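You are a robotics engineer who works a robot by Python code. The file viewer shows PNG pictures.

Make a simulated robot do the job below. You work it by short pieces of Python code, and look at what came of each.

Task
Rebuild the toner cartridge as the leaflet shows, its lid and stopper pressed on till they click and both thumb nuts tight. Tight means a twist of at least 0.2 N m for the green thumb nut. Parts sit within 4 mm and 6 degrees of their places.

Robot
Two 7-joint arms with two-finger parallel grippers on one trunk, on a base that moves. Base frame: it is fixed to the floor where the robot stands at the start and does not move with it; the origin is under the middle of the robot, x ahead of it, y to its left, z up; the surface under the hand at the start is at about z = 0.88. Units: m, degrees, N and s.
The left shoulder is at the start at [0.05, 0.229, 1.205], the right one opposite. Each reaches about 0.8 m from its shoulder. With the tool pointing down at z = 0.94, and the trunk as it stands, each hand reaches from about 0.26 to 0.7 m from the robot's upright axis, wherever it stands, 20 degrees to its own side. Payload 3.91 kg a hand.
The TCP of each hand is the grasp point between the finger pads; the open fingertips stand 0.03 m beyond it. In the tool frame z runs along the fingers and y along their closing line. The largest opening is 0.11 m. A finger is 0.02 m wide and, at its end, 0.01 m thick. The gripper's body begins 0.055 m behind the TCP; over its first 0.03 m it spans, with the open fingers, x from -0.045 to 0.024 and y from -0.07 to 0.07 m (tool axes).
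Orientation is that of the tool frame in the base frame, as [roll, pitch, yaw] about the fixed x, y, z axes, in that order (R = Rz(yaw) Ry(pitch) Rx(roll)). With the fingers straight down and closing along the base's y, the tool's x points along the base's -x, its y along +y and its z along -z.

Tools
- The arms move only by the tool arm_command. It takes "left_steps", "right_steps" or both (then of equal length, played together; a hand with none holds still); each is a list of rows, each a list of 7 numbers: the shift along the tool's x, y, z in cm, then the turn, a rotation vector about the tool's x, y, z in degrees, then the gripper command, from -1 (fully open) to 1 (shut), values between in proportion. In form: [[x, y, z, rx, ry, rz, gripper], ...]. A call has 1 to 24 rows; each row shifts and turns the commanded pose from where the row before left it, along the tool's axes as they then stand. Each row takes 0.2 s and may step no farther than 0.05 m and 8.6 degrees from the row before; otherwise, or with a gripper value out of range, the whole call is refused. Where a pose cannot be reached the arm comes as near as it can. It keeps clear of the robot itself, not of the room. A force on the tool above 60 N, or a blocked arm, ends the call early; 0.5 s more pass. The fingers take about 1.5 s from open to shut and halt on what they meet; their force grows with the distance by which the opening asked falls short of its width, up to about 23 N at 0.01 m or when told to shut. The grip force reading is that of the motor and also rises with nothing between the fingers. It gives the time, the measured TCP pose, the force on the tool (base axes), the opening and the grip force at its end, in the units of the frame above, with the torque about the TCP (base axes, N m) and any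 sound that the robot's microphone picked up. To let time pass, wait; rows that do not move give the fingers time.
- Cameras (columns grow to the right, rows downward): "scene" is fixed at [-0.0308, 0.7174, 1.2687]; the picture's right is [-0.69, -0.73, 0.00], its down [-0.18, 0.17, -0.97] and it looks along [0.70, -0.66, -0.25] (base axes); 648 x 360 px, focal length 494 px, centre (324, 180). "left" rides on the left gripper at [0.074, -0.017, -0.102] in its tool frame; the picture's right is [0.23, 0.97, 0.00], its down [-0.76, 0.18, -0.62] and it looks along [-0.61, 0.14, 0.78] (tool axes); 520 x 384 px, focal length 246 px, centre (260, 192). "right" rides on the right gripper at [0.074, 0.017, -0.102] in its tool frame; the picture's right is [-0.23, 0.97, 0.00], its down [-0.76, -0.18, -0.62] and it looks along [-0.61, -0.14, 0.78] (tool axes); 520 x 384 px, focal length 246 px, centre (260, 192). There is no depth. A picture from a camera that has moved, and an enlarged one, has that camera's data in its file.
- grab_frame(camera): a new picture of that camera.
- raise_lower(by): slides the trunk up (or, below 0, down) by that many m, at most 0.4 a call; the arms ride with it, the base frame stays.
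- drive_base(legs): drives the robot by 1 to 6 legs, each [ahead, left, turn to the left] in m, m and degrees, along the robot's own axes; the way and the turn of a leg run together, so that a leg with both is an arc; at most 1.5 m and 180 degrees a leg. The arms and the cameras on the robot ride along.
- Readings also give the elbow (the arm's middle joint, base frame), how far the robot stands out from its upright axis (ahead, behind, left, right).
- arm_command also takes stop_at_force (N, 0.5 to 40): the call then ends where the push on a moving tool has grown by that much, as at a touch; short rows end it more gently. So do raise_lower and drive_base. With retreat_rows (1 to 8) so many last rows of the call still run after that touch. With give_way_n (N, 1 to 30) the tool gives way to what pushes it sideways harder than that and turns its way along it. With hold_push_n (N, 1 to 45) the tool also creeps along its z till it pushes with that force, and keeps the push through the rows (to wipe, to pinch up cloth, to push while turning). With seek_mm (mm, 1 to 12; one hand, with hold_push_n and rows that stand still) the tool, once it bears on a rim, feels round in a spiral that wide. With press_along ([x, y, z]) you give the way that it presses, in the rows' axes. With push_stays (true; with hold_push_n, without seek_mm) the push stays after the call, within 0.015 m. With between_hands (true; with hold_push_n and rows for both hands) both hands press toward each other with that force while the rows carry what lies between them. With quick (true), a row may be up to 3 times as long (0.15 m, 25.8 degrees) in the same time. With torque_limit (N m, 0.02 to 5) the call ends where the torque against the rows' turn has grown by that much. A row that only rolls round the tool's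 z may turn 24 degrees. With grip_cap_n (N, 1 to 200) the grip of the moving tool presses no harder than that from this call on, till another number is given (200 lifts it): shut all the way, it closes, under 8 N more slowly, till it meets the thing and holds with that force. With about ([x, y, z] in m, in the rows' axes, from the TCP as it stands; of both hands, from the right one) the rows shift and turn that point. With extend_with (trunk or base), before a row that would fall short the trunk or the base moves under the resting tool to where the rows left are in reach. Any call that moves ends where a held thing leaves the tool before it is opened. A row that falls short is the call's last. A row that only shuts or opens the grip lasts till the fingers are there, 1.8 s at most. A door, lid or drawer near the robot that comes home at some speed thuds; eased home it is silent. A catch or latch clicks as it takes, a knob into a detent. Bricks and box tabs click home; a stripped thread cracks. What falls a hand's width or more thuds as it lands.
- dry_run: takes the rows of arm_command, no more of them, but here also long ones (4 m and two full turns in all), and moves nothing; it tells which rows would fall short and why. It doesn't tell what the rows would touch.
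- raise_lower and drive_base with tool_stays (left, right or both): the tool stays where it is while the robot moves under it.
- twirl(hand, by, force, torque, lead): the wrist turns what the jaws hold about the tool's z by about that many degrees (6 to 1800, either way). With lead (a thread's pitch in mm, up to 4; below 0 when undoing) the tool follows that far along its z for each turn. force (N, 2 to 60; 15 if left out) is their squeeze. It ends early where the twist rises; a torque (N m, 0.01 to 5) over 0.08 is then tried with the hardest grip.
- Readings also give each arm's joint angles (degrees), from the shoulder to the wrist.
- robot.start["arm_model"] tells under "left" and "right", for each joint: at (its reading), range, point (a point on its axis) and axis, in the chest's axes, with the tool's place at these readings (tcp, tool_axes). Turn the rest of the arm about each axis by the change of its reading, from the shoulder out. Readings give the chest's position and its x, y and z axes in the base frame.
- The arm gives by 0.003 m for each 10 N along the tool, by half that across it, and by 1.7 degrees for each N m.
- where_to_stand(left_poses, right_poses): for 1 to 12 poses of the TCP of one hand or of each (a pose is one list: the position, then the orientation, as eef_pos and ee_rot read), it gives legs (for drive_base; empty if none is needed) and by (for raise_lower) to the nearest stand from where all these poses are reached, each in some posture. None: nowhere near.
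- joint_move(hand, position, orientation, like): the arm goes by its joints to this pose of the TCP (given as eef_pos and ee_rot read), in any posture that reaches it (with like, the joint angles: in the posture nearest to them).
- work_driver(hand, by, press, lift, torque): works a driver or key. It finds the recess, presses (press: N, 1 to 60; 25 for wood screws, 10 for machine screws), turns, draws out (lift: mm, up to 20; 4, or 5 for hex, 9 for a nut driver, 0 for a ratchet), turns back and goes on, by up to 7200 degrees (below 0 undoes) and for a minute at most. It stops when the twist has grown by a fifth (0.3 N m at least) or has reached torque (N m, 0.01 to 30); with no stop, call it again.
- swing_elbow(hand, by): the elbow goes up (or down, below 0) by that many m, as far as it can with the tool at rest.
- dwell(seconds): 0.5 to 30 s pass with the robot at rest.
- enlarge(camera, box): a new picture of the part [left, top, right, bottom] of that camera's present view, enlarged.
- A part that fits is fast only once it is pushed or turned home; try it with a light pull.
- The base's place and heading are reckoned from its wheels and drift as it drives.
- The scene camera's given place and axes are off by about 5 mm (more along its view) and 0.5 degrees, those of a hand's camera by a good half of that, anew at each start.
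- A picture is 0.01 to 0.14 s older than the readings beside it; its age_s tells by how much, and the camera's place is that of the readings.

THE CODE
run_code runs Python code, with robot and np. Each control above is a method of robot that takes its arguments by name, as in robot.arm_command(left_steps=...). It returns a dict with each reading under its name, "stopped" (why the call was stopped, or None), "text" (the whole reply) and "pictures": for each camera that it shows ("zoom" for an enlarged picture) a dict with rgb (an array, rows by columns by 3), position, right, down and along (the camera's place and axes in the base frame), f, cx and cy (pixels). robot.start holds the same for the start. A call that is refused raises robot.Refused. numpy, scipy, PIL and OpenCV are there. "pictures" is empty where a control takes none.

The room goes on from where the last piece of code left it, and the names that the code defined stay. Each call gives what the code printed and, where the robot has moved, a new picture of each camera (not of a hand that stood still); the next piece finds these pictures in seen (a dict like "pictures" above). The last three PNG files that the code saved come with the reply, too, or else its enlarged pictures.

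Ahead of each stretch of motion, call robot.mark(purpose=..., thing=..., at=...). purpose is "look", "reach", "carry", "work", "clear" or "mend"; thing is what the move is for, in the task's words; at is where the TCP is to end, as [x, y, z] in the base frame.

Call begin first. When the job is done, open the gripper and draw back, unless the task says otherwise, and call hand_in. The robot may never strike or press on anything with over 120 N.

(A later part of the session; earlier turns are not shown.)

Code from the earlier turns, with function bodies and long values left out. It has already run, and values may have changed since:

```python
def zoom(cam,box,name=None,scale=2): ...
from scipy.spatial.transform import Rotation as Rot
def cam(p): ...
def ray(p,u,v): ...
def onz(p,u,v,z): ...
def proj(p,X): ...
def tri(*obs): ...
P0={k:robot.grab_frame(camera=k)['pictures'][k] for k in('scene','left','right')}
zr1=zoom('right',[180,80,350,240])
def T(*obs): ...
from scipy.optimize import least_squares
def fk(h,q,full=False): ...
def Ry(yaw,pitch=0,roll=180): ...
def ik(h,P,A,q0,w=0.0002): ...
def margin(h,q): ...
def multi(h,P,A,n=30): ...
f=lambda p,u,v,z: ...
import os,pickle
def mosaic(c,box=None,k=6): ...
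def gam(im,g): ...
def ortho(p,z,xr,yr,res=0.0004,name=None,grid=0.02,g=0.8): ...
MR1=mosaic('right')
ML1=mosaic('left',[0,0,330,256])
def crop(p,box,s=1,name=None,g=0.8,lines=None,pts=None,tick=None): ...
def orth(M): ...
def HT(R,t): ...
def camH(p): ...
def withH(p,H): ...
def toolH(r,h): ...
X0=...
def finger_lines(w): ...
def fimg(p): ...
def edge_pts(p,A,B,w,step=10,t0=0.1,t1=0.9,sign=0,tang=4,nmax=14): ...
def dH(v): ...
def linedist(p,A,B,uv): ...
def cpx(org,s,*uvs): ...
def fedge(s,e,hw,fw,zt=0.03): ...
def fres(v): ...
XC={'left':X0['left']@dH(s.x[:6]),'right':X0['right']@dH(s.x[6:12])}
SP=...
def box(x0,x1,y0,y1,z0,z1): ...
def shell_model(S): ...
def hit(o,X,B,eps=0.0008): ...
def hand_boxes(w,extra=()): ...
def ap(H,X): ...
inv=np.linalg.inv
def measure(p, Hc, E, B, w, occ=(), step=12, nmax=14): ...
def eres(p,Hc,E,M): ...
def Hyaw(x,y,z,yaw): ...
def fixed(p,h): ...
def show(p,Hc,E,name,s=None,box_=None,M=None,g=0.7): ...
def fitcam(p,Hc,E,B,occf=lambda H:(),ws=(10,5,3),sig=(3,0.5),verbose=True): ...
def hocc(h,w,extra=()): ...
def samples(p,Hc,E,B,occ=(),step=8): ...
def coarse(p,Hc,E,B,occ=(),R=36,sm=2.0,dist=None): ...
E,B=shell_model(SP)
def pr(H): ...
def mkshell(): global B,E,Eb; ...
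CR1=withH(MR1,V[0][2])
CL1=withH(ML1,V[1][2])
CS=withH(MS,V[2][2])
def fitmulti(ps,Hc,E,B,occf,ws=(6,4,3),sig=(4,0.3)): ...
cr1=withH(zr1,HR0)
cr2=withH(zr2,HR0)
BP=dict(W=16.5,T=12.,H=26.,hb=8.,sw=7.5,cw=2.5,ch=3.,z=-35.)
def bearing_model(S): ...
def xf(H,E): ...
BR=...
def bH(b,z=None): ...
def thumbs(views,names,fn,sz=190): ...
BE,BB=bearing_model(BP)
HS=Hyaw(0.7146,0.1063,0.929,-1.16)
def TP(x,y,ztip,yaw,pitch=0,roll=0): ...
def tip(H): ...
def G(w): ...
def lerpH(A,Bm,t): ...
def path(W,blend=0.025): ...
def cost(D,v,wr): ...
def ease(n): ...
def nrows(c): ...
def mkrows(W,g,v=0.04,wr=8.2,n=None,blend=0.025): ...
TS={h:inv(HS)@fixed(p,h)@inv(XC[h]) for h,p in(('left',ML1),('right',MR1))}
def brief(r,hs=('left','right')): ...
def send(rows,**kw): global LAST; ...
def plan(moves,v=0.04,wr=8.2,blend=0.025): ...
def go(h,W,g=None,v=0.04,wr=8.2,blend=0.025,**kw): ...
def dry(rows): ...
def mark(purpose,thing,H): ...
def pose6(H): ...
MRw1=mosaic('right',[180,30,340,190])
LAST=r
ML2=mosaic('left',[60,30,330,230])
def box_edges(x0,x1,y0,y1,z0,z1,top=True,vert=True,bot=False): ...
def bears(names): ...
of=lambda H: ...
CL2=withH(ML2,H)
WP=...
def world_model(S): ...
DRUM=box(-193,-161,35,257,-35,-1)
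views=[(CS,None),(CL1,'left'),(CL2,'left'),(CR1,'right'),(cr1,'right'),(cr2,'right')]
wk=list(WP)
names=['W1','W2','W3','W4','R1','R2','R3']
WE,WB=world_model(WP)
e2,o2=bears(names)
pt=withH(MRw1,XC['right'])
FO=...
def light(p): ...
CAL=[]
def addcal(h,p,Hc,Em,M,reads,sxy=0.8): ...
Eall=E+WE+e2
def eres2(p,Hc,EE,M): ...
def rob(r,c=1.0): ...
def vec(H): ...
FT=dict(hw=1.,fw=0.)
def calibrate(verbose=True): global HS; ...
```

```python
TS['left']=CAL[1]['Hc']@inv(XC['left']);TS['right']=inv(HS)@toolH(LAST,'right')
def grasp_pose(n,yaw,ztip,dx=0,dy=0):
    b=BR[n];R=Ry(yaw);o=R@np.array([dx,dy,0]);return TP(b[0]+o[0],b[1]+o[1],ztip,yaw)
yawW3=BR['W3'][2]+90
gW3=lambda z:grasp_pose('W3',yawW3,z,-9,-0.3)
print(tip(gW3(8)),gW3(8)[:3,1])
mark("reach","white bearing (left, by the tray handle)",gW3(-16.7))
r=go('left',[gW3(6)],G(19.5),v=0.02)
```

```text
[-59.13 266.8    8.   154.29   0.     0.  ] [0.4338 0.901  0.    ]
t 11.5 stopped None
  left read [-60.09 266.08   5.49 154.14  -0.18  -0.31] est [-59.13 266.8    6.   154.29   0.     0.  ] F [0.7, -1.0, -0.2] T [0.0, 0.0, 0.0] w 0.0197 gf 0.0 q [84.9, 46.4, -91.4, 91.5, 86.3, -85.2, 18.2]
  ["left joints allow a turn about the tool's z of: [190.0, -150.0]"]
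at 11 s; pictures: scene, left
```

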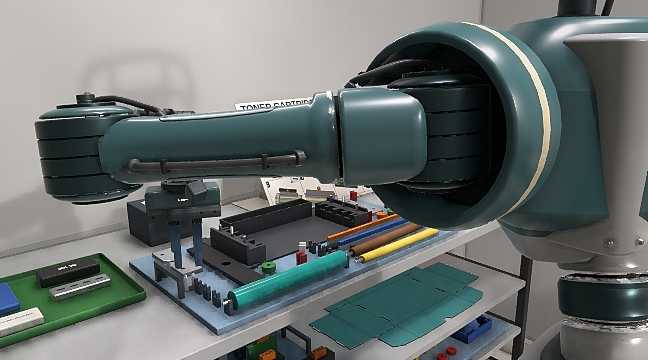

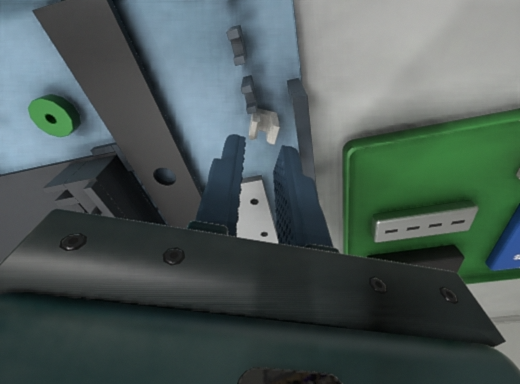

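```python
LOOSE=['W1','W2','W3','W4','R1','R2','R3','R4'];XOCC=[DRUM];XE=[]
def hand_boxes(w,extra=()):
    h=w*500+0.3
    return [box(-11,11,s*(h-1),s*(h+11.5),-1,31) for s in(-1,1)]+[box(-12,12,s*(h-1),s*(h+17),-60,1) for s in(-1,1)]+[box(-45,26,-75,75,-90,-51)]+list(extra)
def clean(): 
    import glob
    for f in glob.glob('*_zoom.png'): os.remove(f)
def locate(h,p,extra=(),name='a.png',cal=True,upd=True,R=30,Em=None,sig=(1.2,0.15)):
    w=LAST[h+'_grip_width'];e2,o2=bears(LOOSE);Em=(E+WE+e2+XE) if Em is None else Em;Bm=B+WB+XOCC
    of=lambda H:hocc(h,w,extra)(H)+o2
    Tr=lerpH(inv(HS)@toolH(LAST,h),inv(HS)@camH(p)@inv(X0[h]),0.5)
    Hc,info=coarse(p,Tr@XC[h],Em,Bm,of(Tr@XC[h]),R=R);v=vec(inv(Tr)@Hc@inv(XC[h]))
    for ww in(9,5,3,3):
        M=measure(p,Hc,Em,Bm,ww,of(Hc));EE=(np.array([e[0] for e in Em]),np.array([e[1] for e in Em]))
        s=least_squares(lambda v:np.r_[rob(eres2(p,Tr@dH(v)@XC[h],EE,M),max(1,ww/4))/1.5,v[:3]/sig[0],v[3:]/sig[1]],v);v=s.x;Hc=Tr@dH(v)@XC[h]
    r=eres2(p,Hc,EE,M);Tn=Tr@dH(v)
    print('locate',h,'n',len(M),'inl',int((abs(r)<1.5).sum()),'med',np.median(abs(r)).round(2),'coarse',info[2],'\n  vision',tip(Tn),'\n  pred  ',tip(TS[h]),'\n  read  ',tip(Tr),'sd',np.sqrt(np.diag(inv(s.jac.T@s.jac))).round(2))
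    if cal: addcal(h,p,Hc,Em,M,[toolH(LAST,h),camH(p)@inv(X0[h])])
    if upd: TS[h]=Tn
    if name: show(p,Hc,Em,name,box_=[0,0,p['rgb'].shape[1],p['rgb'].shape[0]],M=M)
    clean();return withH(p,Hc)
HCS=camH(CS)
def scene_view(X,half=(40,28)):
    q=withH(P0['scene'],HCS);u,v=proj(q,np.array(X)/1000)
    p=mosaic('scene',[u-half[0],v-half[1],u+half[0],v+half[1]]);clean();return withH(p,HCS)
m=mosaic('left',[190,15,360,200]);c=locate('left',m)
sv=scene_view([-60,267,0]);crop(sv,[0,0,480,336],2.6,'b.png',lines=xf(TS['left'],[(np.array(a),np.array(b)) for a,b in finger_lines(0.0207)])+xf(bH(BR['W3']),BE),g=0.6);
```

```text
locate left n 142 inl 114 med 0.71 coarse 3.89 
  vision [-60.7  267.16   4.6  154.19  -0.05  -0.29] 
  pred   [-59.13 266.8    6.   154.29   0.     0.  ] 
  read   [-60.63 266.38   5.1  154.14  -0.1   -0.28] sd [0.09 0.09 0.16 0.1  0.09 0.06]
at 11 s; pictures: a.png, b.png
```

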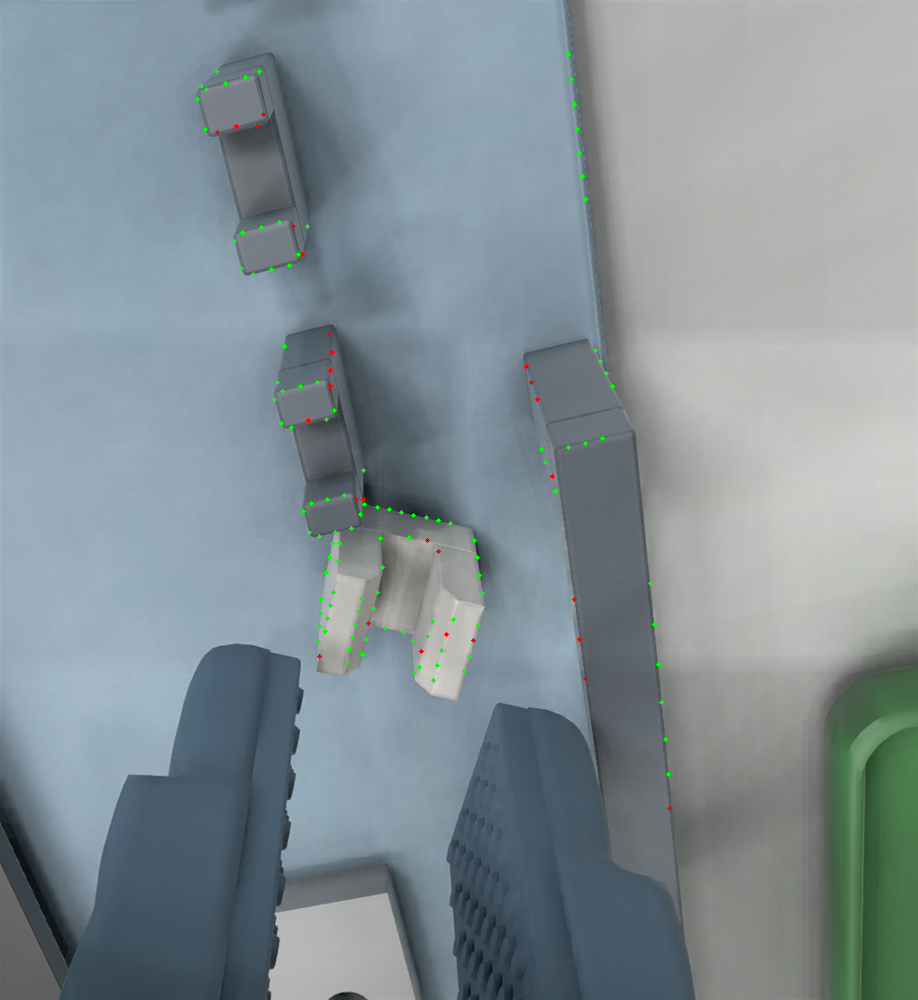

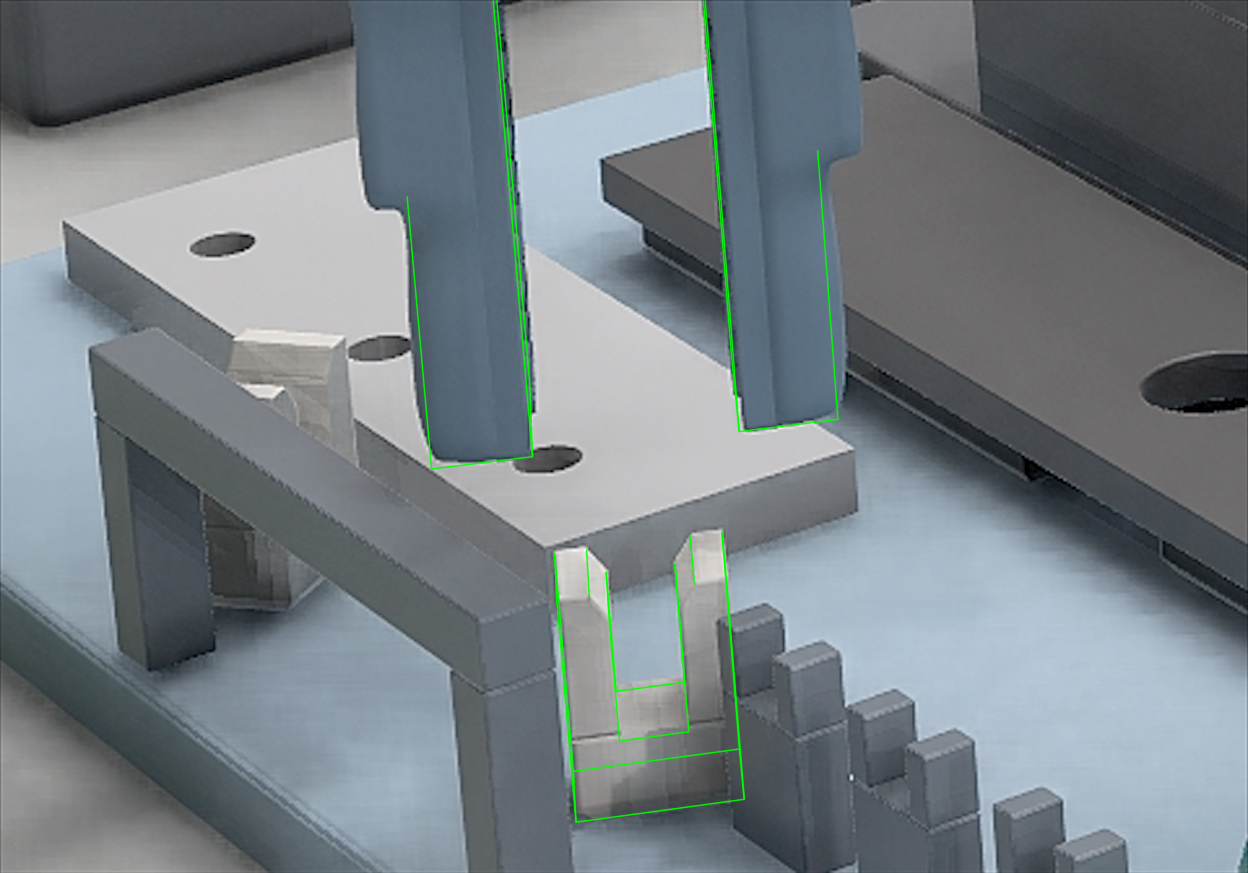

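```python
r=go('left',[gW3(1.5),gW3(-16.5)],v=0.006,blend=0.002,stop_at_force=4)
m=mosaic('left',[190,40,360,200]);c=locate('left',m)
sv=scene_view([-60,267,-5]);crop(sv,[0,0,480,336],2.6,'b.png',lines=xf(TS['left'],[(np.array(a),np.array(b)) for a,b in finger_lines(0.0207)]),g=0.6);
```

```text
t 12.9 stopped None
  left read [-57.61 266.63 -15.31 154.14  -0.18  -0.31] est [-59.13 266.8  -16.5  154.29   0.     0.  ] F [-0.1, 0.3, -0.1] T [-0.02, 0.0, 0.04] w 0.0197 gf 0.1 q [82.7, 45.6, -91.9, 90.0, 84.8, -83.2, 17.7]
  ["left joints allow a turn about the tool's z of: [190.0, -150.0]"]
locate left n 138 inl 110 med 0.76 coarse 3.37 
  vision [-58.16 267.08 -16.13 154.18  -0.03  -0.39] 
  pred   [-59.13 266.8  -16.5  154.29   0.     0.  ] 
  read   [-57.29 266.14 -15.43 154.18  -0.08  -0.26] sd [0.06 0.06 0.16 0.1  0.09 0.07]
at 13 s; pictures: scene, left, a.png, b.png
```

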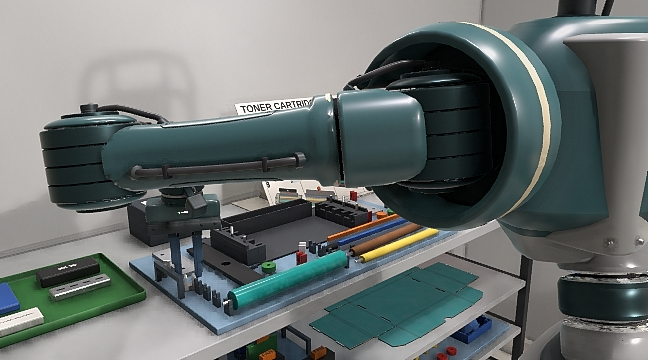

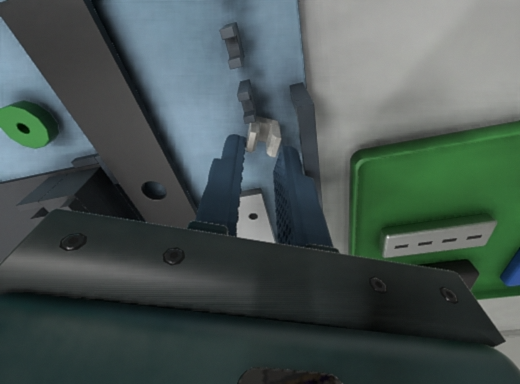

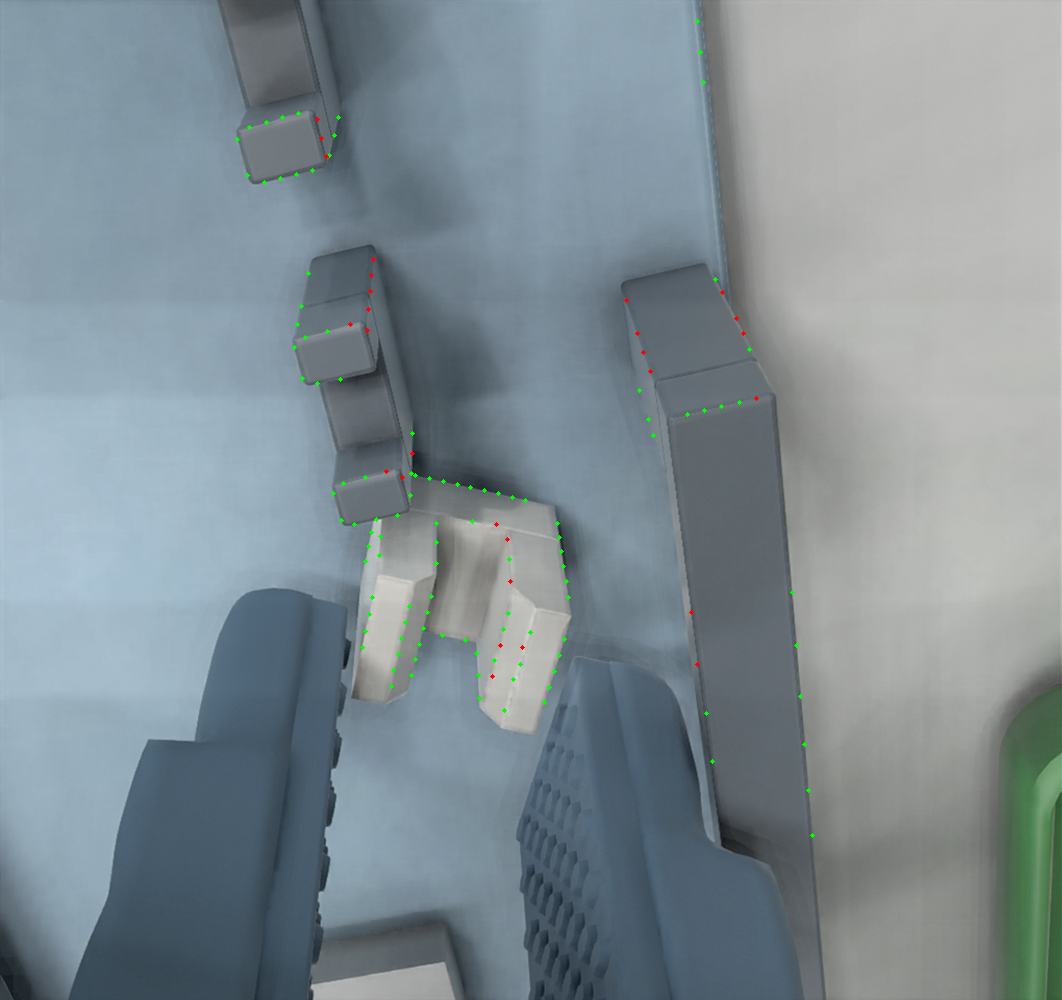

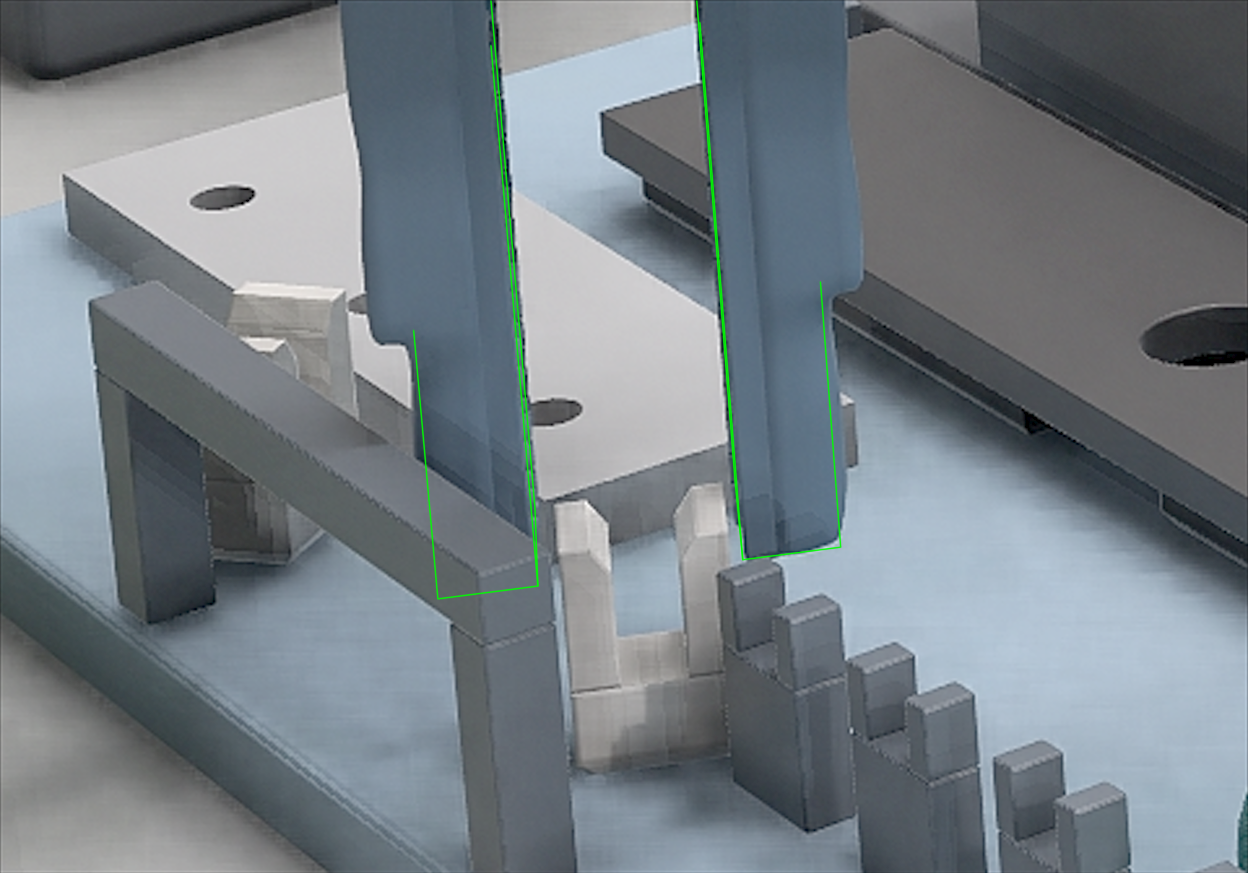

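```python
PX=[(SP['e%d'%i]+SP['e%d'%(i+1)])/2 for i in(3,5,7,9)];print(PX)
def grip(h,g,n=1,**kw): return send({h:[[0,0,0,0,0,0,g]]*n},**kw)
HELD={}
def take(h,n):
    Hb=inv(TS[h])@bH(BR[n]);Hb[1,3]=0
    e=Rot.from_matrix(Hb[:3,:3]).as_euler('xyz',degrees=True);e[2]=np.round(e[2]/90)*90
    if abs(e[2])%180==90: e[1]=0
    else: e[0]=180
    Hb[:3,:3]=Rot.from_euler('xyz',e,degrees=True).as_matrix();HELD[h]=Hb;LOOSE.remove(n);print('held',pr(Hb))
def tool_for(h,x,y,z,yaw_tool):
    "tool pose that puts the held thing's origin at x,y,z, level and square"
    cur=Ry(yaw_tool)@HELD[h][:3,:3];a=np.round(np.degrees(np.arctan2(cur[1,0],cur[0,0]))/90)*90
    return Hyaw(x/1000,y/1000,z/1000,a)@inv(HELD[h])
def up(H,dz,dx=0,dy=0):
    H=H.copy();H[:3,3]+=np.array([dx,dy,dz])/1000;return H
def atz(H,z): return up(H,z-tip(H)[2])
take('left','W3')
r=grip('left',1.0)
hv=tool_for('left',PX[3],124.6,4,90)
mark("carry","white bearing",tool_for('left',PX[3],126.1,-19,90))
r=go('left',[atz(TS['left'],60),atz(hv,62),hv],v=0.03,blend=0.02)
```

```text
[np.float64(-39.11714525320501), np.float64(-13.067370248209858), np.float64(15.996283737895158), np.float64(39.053299069000936)]
held [  9.62   0.    49.12 179.61   0.    90.  ]
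t 13.5 stopped None
  left read [-57.55 266.54 -15.21 154.14  -0.08   0.29] est [-58.16 267.08 -16.13 154.18  -0.03  -0.39] F [0.6, 0.3, 0.2] T [0.03, 0.04, -0.02] w 0.016 gf 23.2 q [82.6, 46.0, -91.8, 90.4, 84.7, -82.7, 17.7]
  ["left joints allow a turn about the tool's z of: [190.0, -150.0]"]
t 16.7 stopped None
  left read [ 38.27 111.86  23.2   90.14  -0.48  -0.39] est [ 39.05 114.85  23.05  90.     0.    -0.39] F [0.3, -0.4, 0.3] T [0.02, 0.0, -0.02] w 0.016 gf 23.4 q [86.3, 11.2, -89.6, 52.7, 86.7, -87.4, -49.6]
  ["left joints allow a turn about the tool's z of: [120.0, -220.0]"]
at 17 s; pictures: scene, left
```

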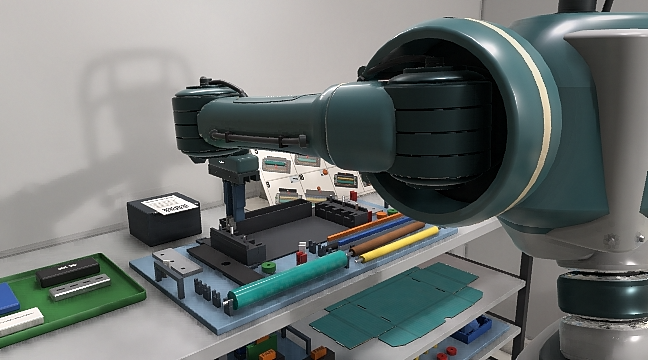

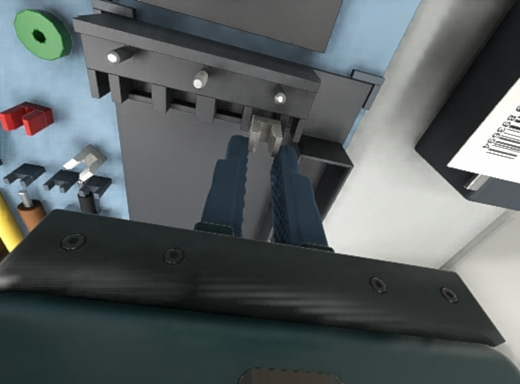

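```python
def Rz_(): pass
def fit_held(h,views,Em,Bm,prior=(1.0,0.4,0.7,1.5,1.5,1.0),ws=(8,5,3,3),names=('a.png','b.png'),extra_occ=(),margin=60):
    "views are in the shell frame; fits the held thing's pose in the tool frame"
    H0=HELD[h];v=np.zeros(6);w=LAST[h+'_grip_width'];EE=(np.array([e[0] for e in Em]),np.array([e[1] for e in Em]))
    def Hh(v):
        H=H0.copy();H[:3,3]+=v[:3]/1000;H[:3,:3]=Rot.from_rotvec(np.radians(v[3:])).as_matrix()@H0[:3,:3];return H
    hb=[box(-10,10,s*(w*500+0.8),s*(w*500+11),-60,30) for s in(-1,1)]+[box(-45,26,-75,75,-90,-51)]
    for ww in ws:
        Ho=TS[h]@Hh(v)
        Ms=[measure(p,inv(Ho)@camH(p),Em,Bm,max(3,ww*(1 if p.get('cam')==h else 0.6)),[(Ho,B+list(extra_occ)),(Hh(v),hb)],step=7) for p in views]
        s=least_squares(lambda v:np.concatenate([rob(eres2(p,inv(TS[h]@Hh(v))@camH(p),EE,M),max(1,ww/4))/1.5 for p,M in zip(views,Ms) if len(M)]+[v/prior]),v);v=s.x
    HELD[h]=Hh(v);Ho=TS[h]@HELD[h]
    print('held dv',v.round(2),'sd',np.sqrt(np.diag(inv(s.jac.T@s.jac))).round(2),'n',[(len(M),int((abs(eres2(p,inv(Ho)@camH(p),EE,M))<1.5).sum()) if len(M) else 0) for p,M in zip(views,Ms)],'\n  in shell frame',pr(Ho))
    for p,nm in zip(views,names):
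        if nm:
            uv=proj(p,ap(Ho,np.vstack(EE)));lo=uv.min(0)-margin;hi=uv.max(0)+margin
            crop(p,[*lo,*hi],min(900/(hi[0]-lo[0]),800/(hi[1]-lo[1])),nm,lines=xf(Ho,Em),g=0.6)
    return Ho
def bear_occ(h):
    t=HELD[h][:3,3]*1000;return [box(t[0]-9.5,t[0]+9.5,-10,10,t[2]-26,t[2]+1.5)]
m=mosaic('left',[90,20,350,205]);c=locate('left',m,bear_occ('left'),name='c.png')
sv=scene_view([39,126,12]);Ho=fit_held('left',[c,sv],BE,BB)
```

```text
locate left n 276 inl 226 med 0.55 coarse 4.31 
  vision [ 38.74 113.5   23.11  90.11  -0.57  -0.59] 
  pred   [ 39.05 114.85  23.05  90.     0.    -0.39] 
  read   [ 39.09 112.58  23.15  90.1   -0.45  -0.35] sd [0.06 0.06 0.07 0.04 0.06 0.02]
held dv [ 0.43  0.38 -0.54 -0.93 -0.72 -0.23] sd [0.09 0.05 0.17 0.14 0.38 0.31] n [(121, 95), (32, 29)] 
  in shell frame [ 39.29 123.74   4.64  -0.53  -1.51   0.33]
at 17 s; pictures: c.png, a.png, b.png
```

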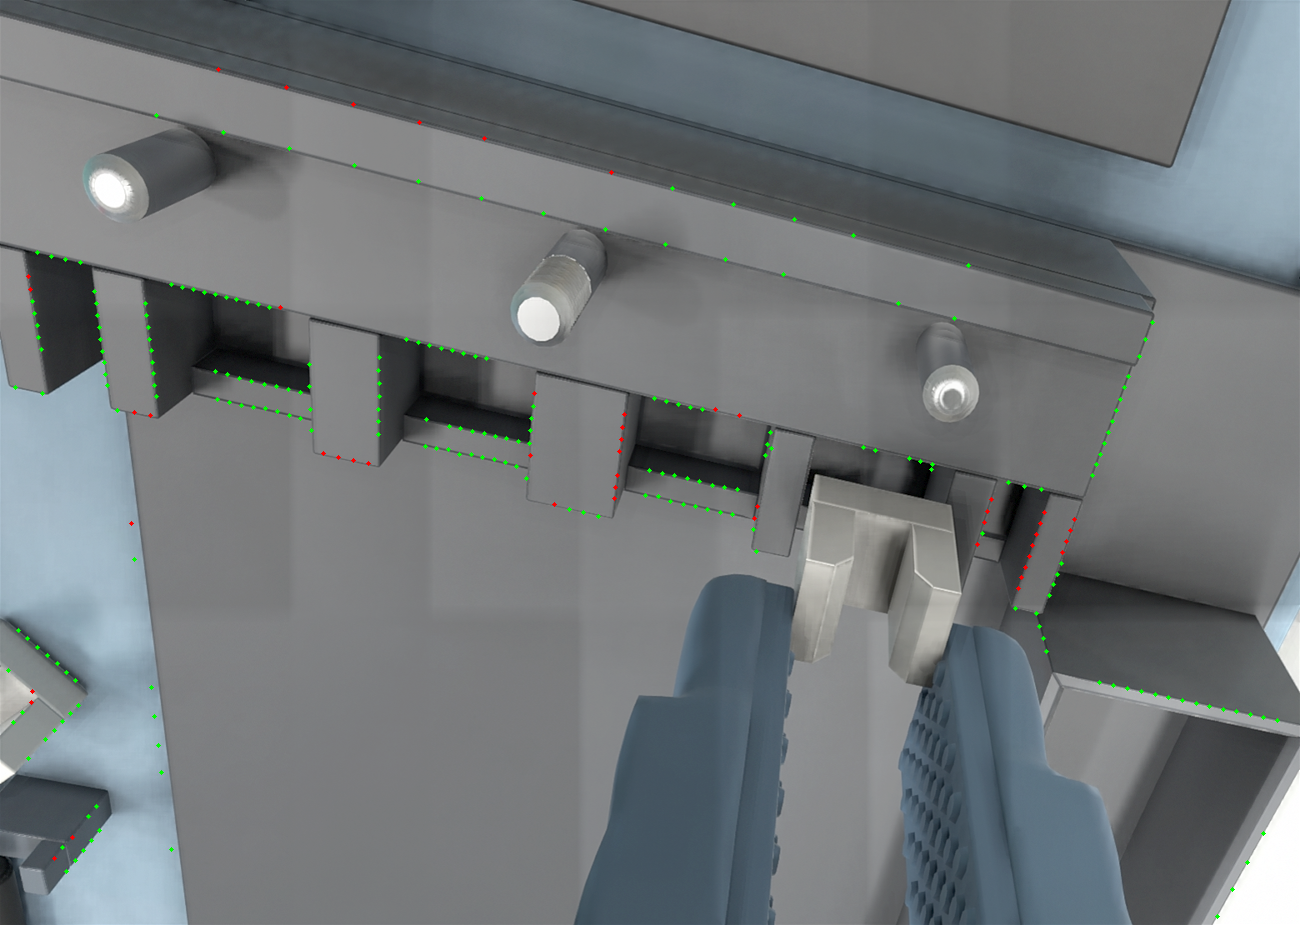

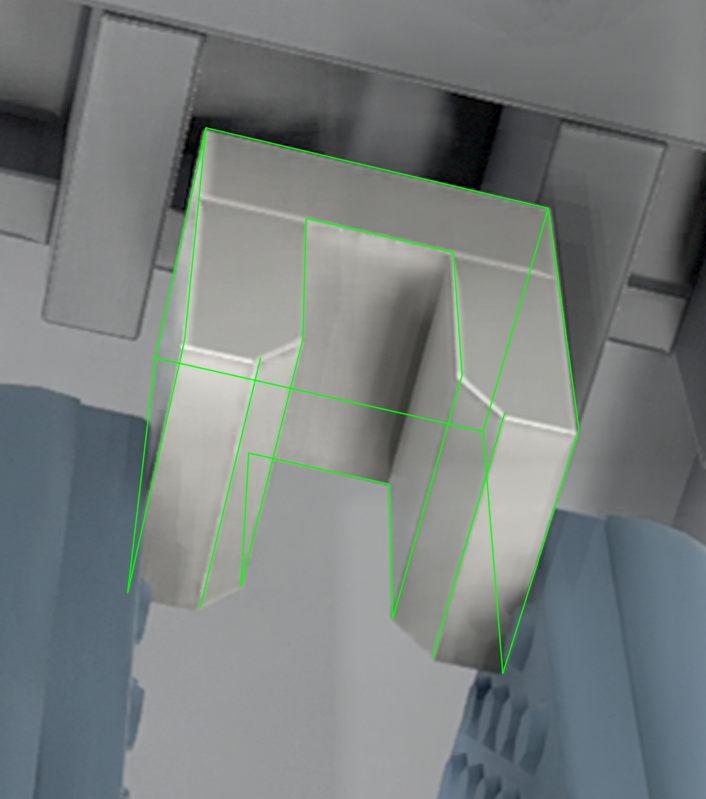

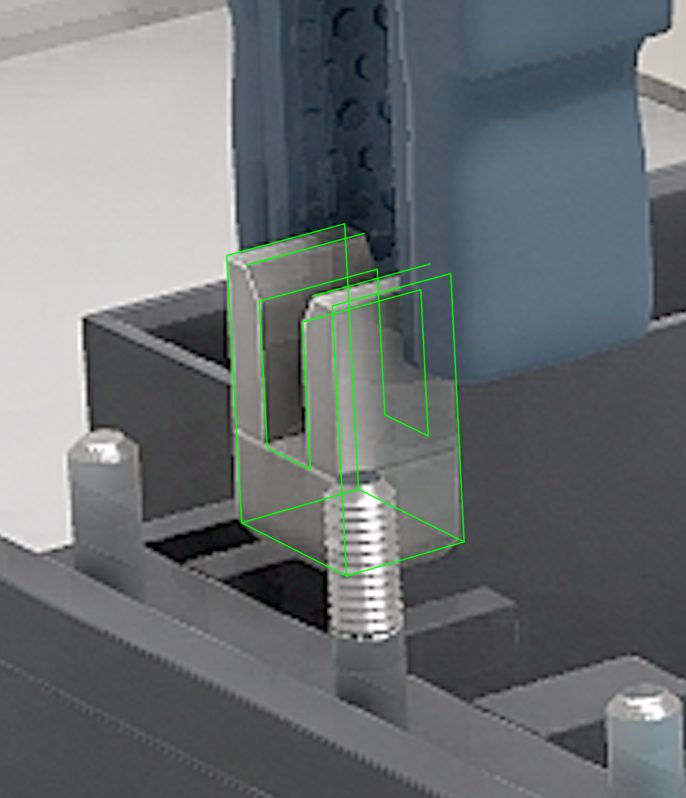

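```python
def heldpos(h): return (TS[h]@HELD[h])[:3,3]*1000
def shift_to(h,*pts):
    c=heldpos(h);return [up(TS[h],p[2]-c[2],p[0]-c[0],p[1]-c[1]) for p in pts]
r=go('left',shift_to('left',(PX[3],124.6,2),(PX[3],124.8,-2),(PX[3],125.8,-7)),v=0.0015,blend=0.001,stop_at_force=2.5)
m=mosaic('left',[150,60,320,190]);c=locate('left',m,bear_occ('left'),name=None)
sv=scene_view([39,126,5]);Ho=fit_held('left',[c,sv],BE,BB,prior=(0.5,0.2,0.5,0.4,1.5,0.5))
```

```text
t 19.1 stopped None
  left read [ 37.6  115.29  13.5   90.04  -0.68  -0.29] est [ 38.51 115.56  11.47  90.11  -0.57  -0.59] F [0.9, -0.8, 0.3] T [-0.04, -0.04, -0.01] w 0.016 gf 22.7 q [85.3, 11.6, -89.8, 53.1, 86.1, -86.5, -49.7]
  ["left joints allow a turn about the tool's z of: [120.0, -220.0]"]
locate left n 130 inl 96 med 0.8 coarse 4.14 
  vision [ 38.41 116.17  12.78  90.14  -0.55  -0.36] 
  pred   [ 38.51 115.56  11.47  90.11  -0.57  -0.59] 
  read   [ 37.51 116.21  13.52  90.03  -0.6   -0.3 ] sd [0.08 0.11 0.12 0.13 0.1  0.07]
held dv [ 0.09 -0.03 -0.2  -0.01  0.36  0.03] sd [0.15 0.08 0.2  0.19 0.61 0.27] n [(101, 83), (25, 21)] 
  in shell frame [ 38.92 126.43  -5.53  -0.4   -1.49   0.33]
at 19 s; pictures: scene, left, a.png, b.png
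```

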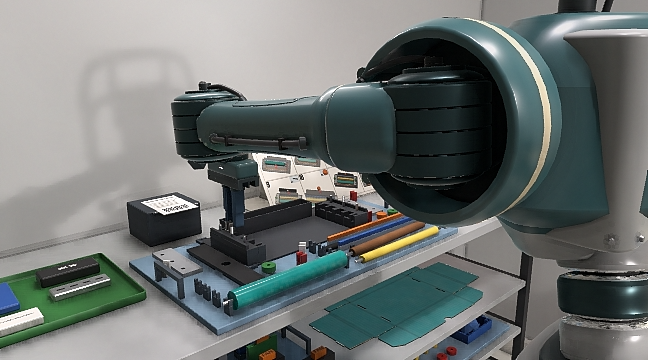

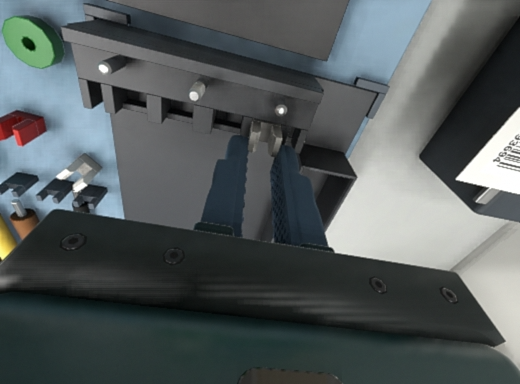

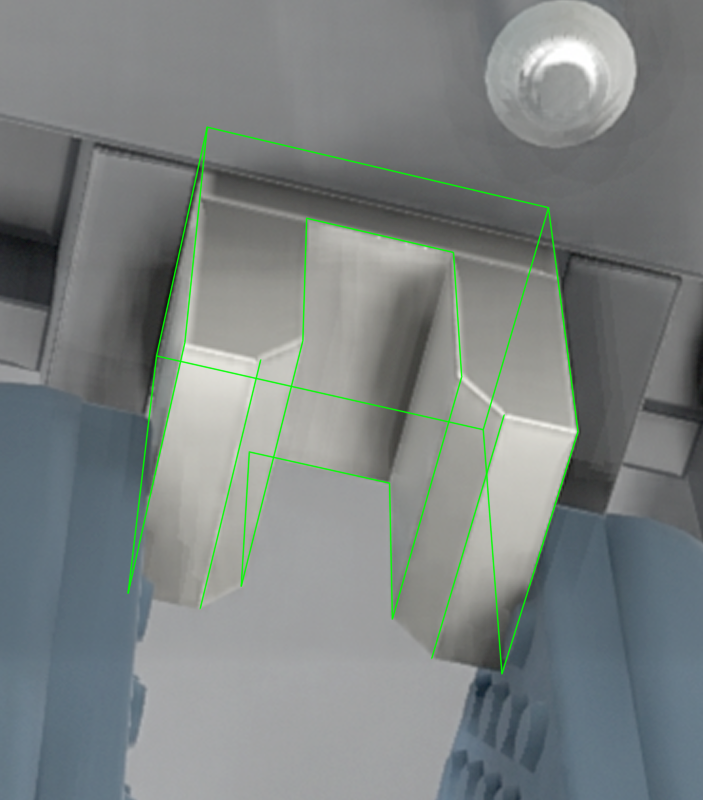

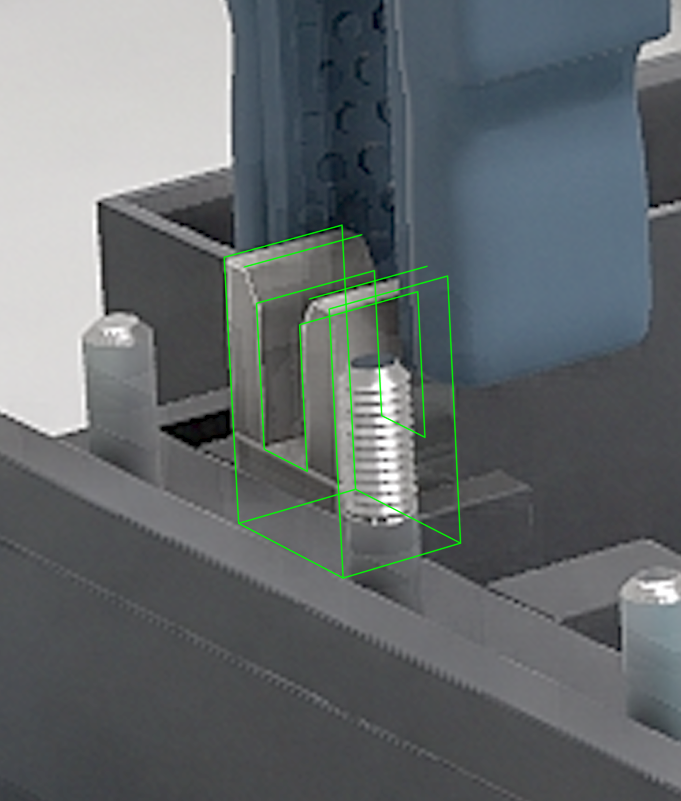

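```python
r=go('left',shift_to('left',(38.95,126.2,-9),(38.95,126.2,-17.2)),v=0.002,blend=0.001,stop_at_force=3)
sv=scene_view([39,126,5]);crop(sv,[100,40,380,296],3.2,'b.png',lines=xf(TS['left']@HELD['left'],BE),g=0.6);
```

```text
t 20.8 stopped None
  left read [ 38.31 114.75   2.69  90.04  -0.48  -0.39] est [ 38.45 115.94   1.11  90.14  -0.55  -0.36] F [0.3, 0.7, 1.2] T [0.0, 0.04, 0.02] w 0.016 gf 23.2 q [84.2, 11.1, -89.9, 52.0, 85.6, -85.6, -50.1]
  ["left joints allow a turn about the tool's z of: [120.0, -220.0]"]
at 21 s; pictures: scene, left, b.png
```

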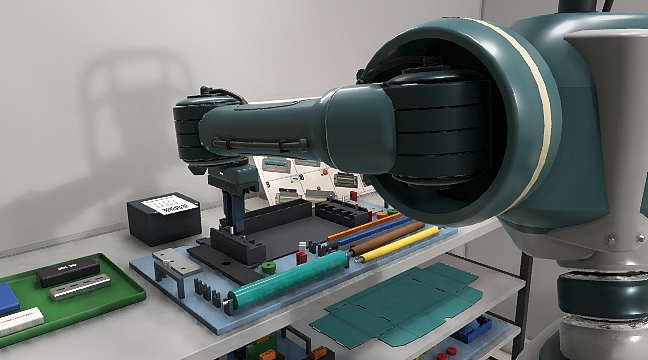

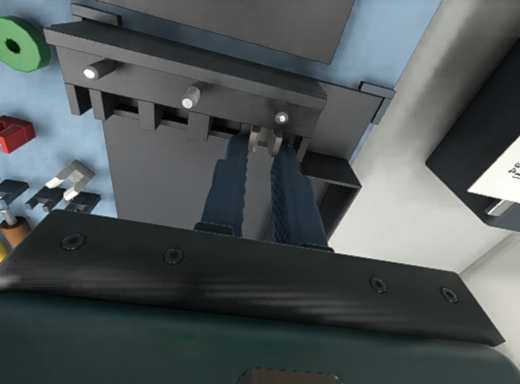

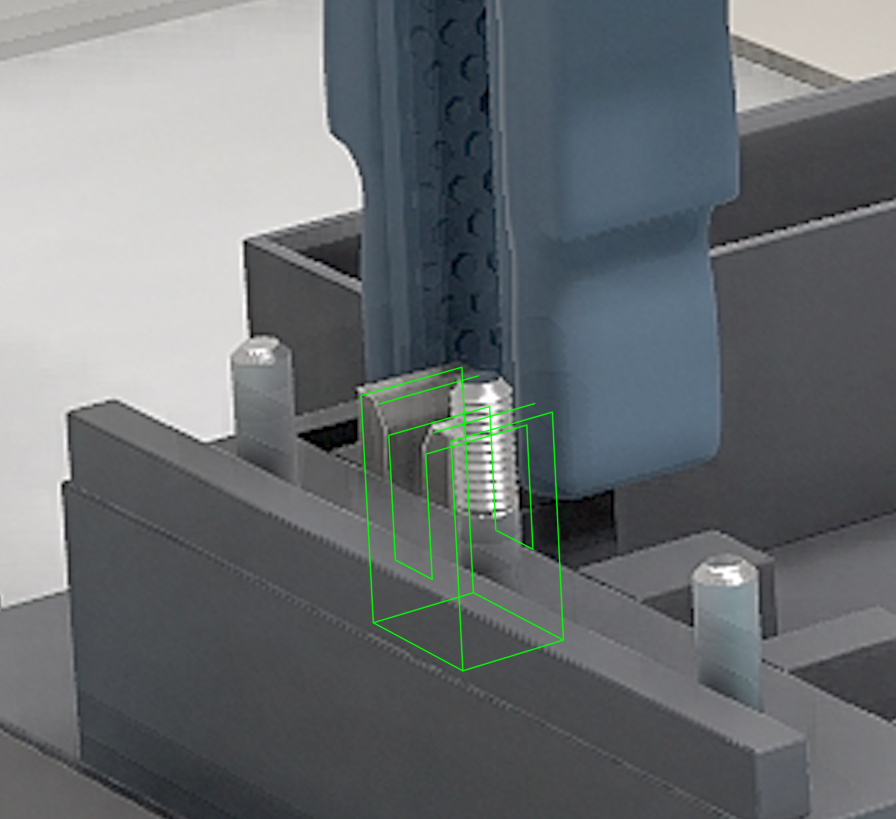

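```python
SEAT={}
def seated(n,x,y): SEAT[n]=Hyaw(x/1000,y/1000,SP['zp']/1000,0)
def seat_boxes(): return [box(H[0,3]*1000-9,H[0,3]*1000+9,H[1,3]*1000-6.5,H[1,3]*1000+6.5,-19,6.5) for H in SEAT.values()]
mark("clear","white bearing",up(TS['left'],40))
r=grip('left',G(21));seated('W3',PX[3],126.1);XOCC=[DRUM]+seat_boxes()
yawW4=BR['W4'][2]+180
gW4=lambda z:grasp_pose('W4',yawW4,z)
mark("reach","white bearing (left rear)",gW4(-16.5))
r=go('left',[atz(TS['left'],48),gW4(48),gW4(6)],lambda t,H:G(21) if t<0.3 else G(17),v=0.03,blend=0.02)
m=mosaic('left',[150,15,340,200]);c=locate('left',m)
sv=scene_view([39,126,5]);crop(sv,[100,40,380,296],3.2,'b.png',lines=xf(SEAT['W3'],BE),g=0.6);
```

```text
t 21.6 stopped None
  left read [ 38.55 114.96   1.39  90.04  -0.38  -0.39] est [ 38.45 115.94   1.11  90.14  -0.55  -0.36] F [-0.4, 0.2, 1.2] T [-0.02, 0.03, 0.01] w 0.0208 gf 0.4 q [84.2, 11.1, -89.9, 52.1, 85.6, -85.6, -50.1]
  ["left joints allow a turn about the tool's z of: [120.0, -220.0]"]
t 24.0 stopped None
  left read [ 10.21 278.18   7.06 126.24   0.03   0.1 ] est [  8.86 277.57   6.   126.77   0.     0.  ] F [-0.1, 0.1, -0.2] T [0.02, 0.01, -0.01] w 0.0169 gf 0.1 q [83.8, 36.8, -88.6, 69.8, 86.2, -86.0, -22.0]
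  ["left joints allow a turn about the tool's z of: [150.0, -190.0]"]
locate left n 89 inl 84 med 0.62 coarse 3.51 
  vision [  9.81 278.11   4.36 126.2    0.01   0.27] 
  pred   [  8.86 277.57   6.   126.77   0.     0.  ] 
  read   [ 10.13 278.04   6.67 126.3    0.01   0.17] sd [0.17 0.16 0.34 0.13 0.12 0.06]
at 24 s; pictures: scene, left, a.png, b.png
```

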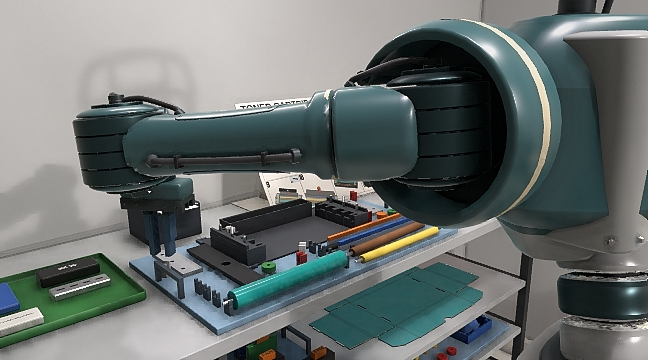

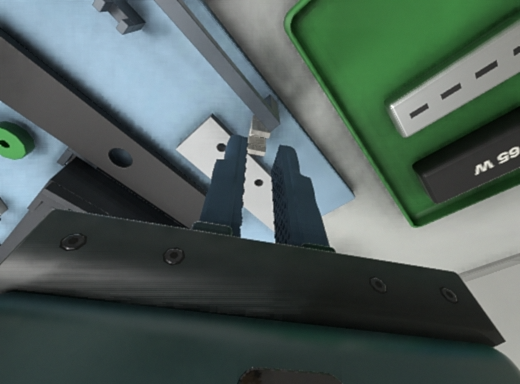

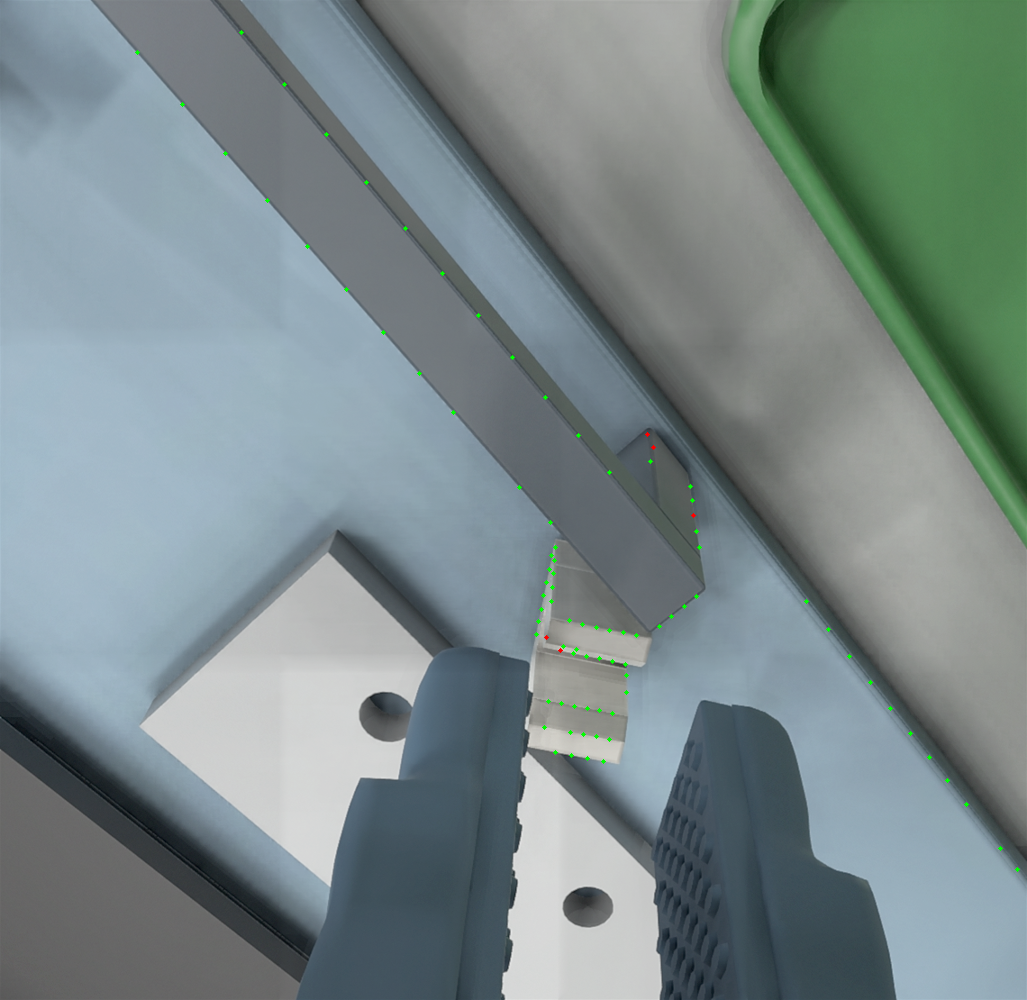

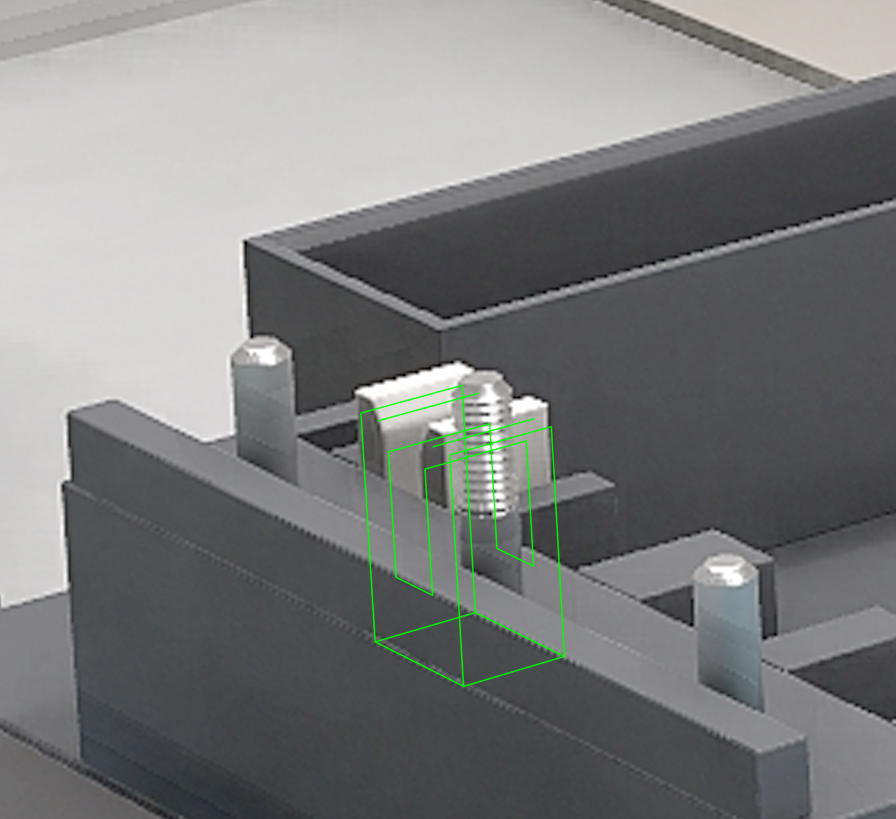

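```python
def fl(z,s):
    L=[]
    for i in(3,5,7,9):
        a,b=SP['e%d'%i],SP['e%d'%(i+1)];L+=[(np.array([a,s*SP['yb'],z])/1000,np.array([a+4,s*SP['yb'],z])/1000,(0,255,0) if z<-18 else (255,0,0)),(np.array([b,s*SP['yb'],z])/1000,np.array([b,s*(SP['yb']-4),z])/1000,(0,255,0) if z<-18 else (255,0,0))]
    return L
u,v=proj(CR1,[-0.015,0.126,-0.01]);crop(CR1,[u-110,v-170,u+110,v+150],3,'a.png',lines=fl(-19.2,1)+fl(-17,1),g=0.55)
u,v=proj(CR1,[0.0,-0.126,-0.01]);crop(CR1,[u-130,v-200,u+130,v+200],2.5,'b.png',lines=fl(-19.2,-1)+fl(-17,-1),g=0.55)
def fit_static(views,H0,Em,Bm,prior=(0.4,0.4,2,0.7,0.7,0.7),occ=lambda p:[],ws=(7,4,3)):
    v=np.zeros(6);EE=(np.array([e[0] for e in Em]),np.array([e[1] for e in Em]))
    for ww in ws:
        Ho=H0@dH(v);Ms=[measure(p,inv(Ho)@camH(p),Em,Bm,ww,[(Ho,B)]+[(Hh@Ho,bb) for Hh,bb in occ(p)],step=6) for p in views]
        s=least_squares(lambda v:np.concatenate([rob(eres2(p,inv(H0@dH(v))@camH(p),EE,M),max(1,ww/4))/1.5 for p,M in zip(views,Ms) if len(M)]+[v/prior]),v);v=s.x
    Ho=H0@dH(v);print('static',pr(Ho),'sd',np.sqrt(np.diag(inv(s.jac.T@s.jac))).round(2),'n',[(len(M),int((abs(eres2(p,inv(Ho)@camH(p),EE,M))<1.5).sum()) if len(M) else 0) for p,M in zip(views,Ms)]);return Ho
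Ho=fit_static([sv],up(SEAT['W3'],2.2),BE,BB)
```

```text
static [ 39.17 126.3  -16.71  -0.23   0.09  -0.04] sd [0.36 0.29 0.33 0.63 0.68 0.67] n [(14, 13)]
at 24 s; pictures: a.png, b.png
```

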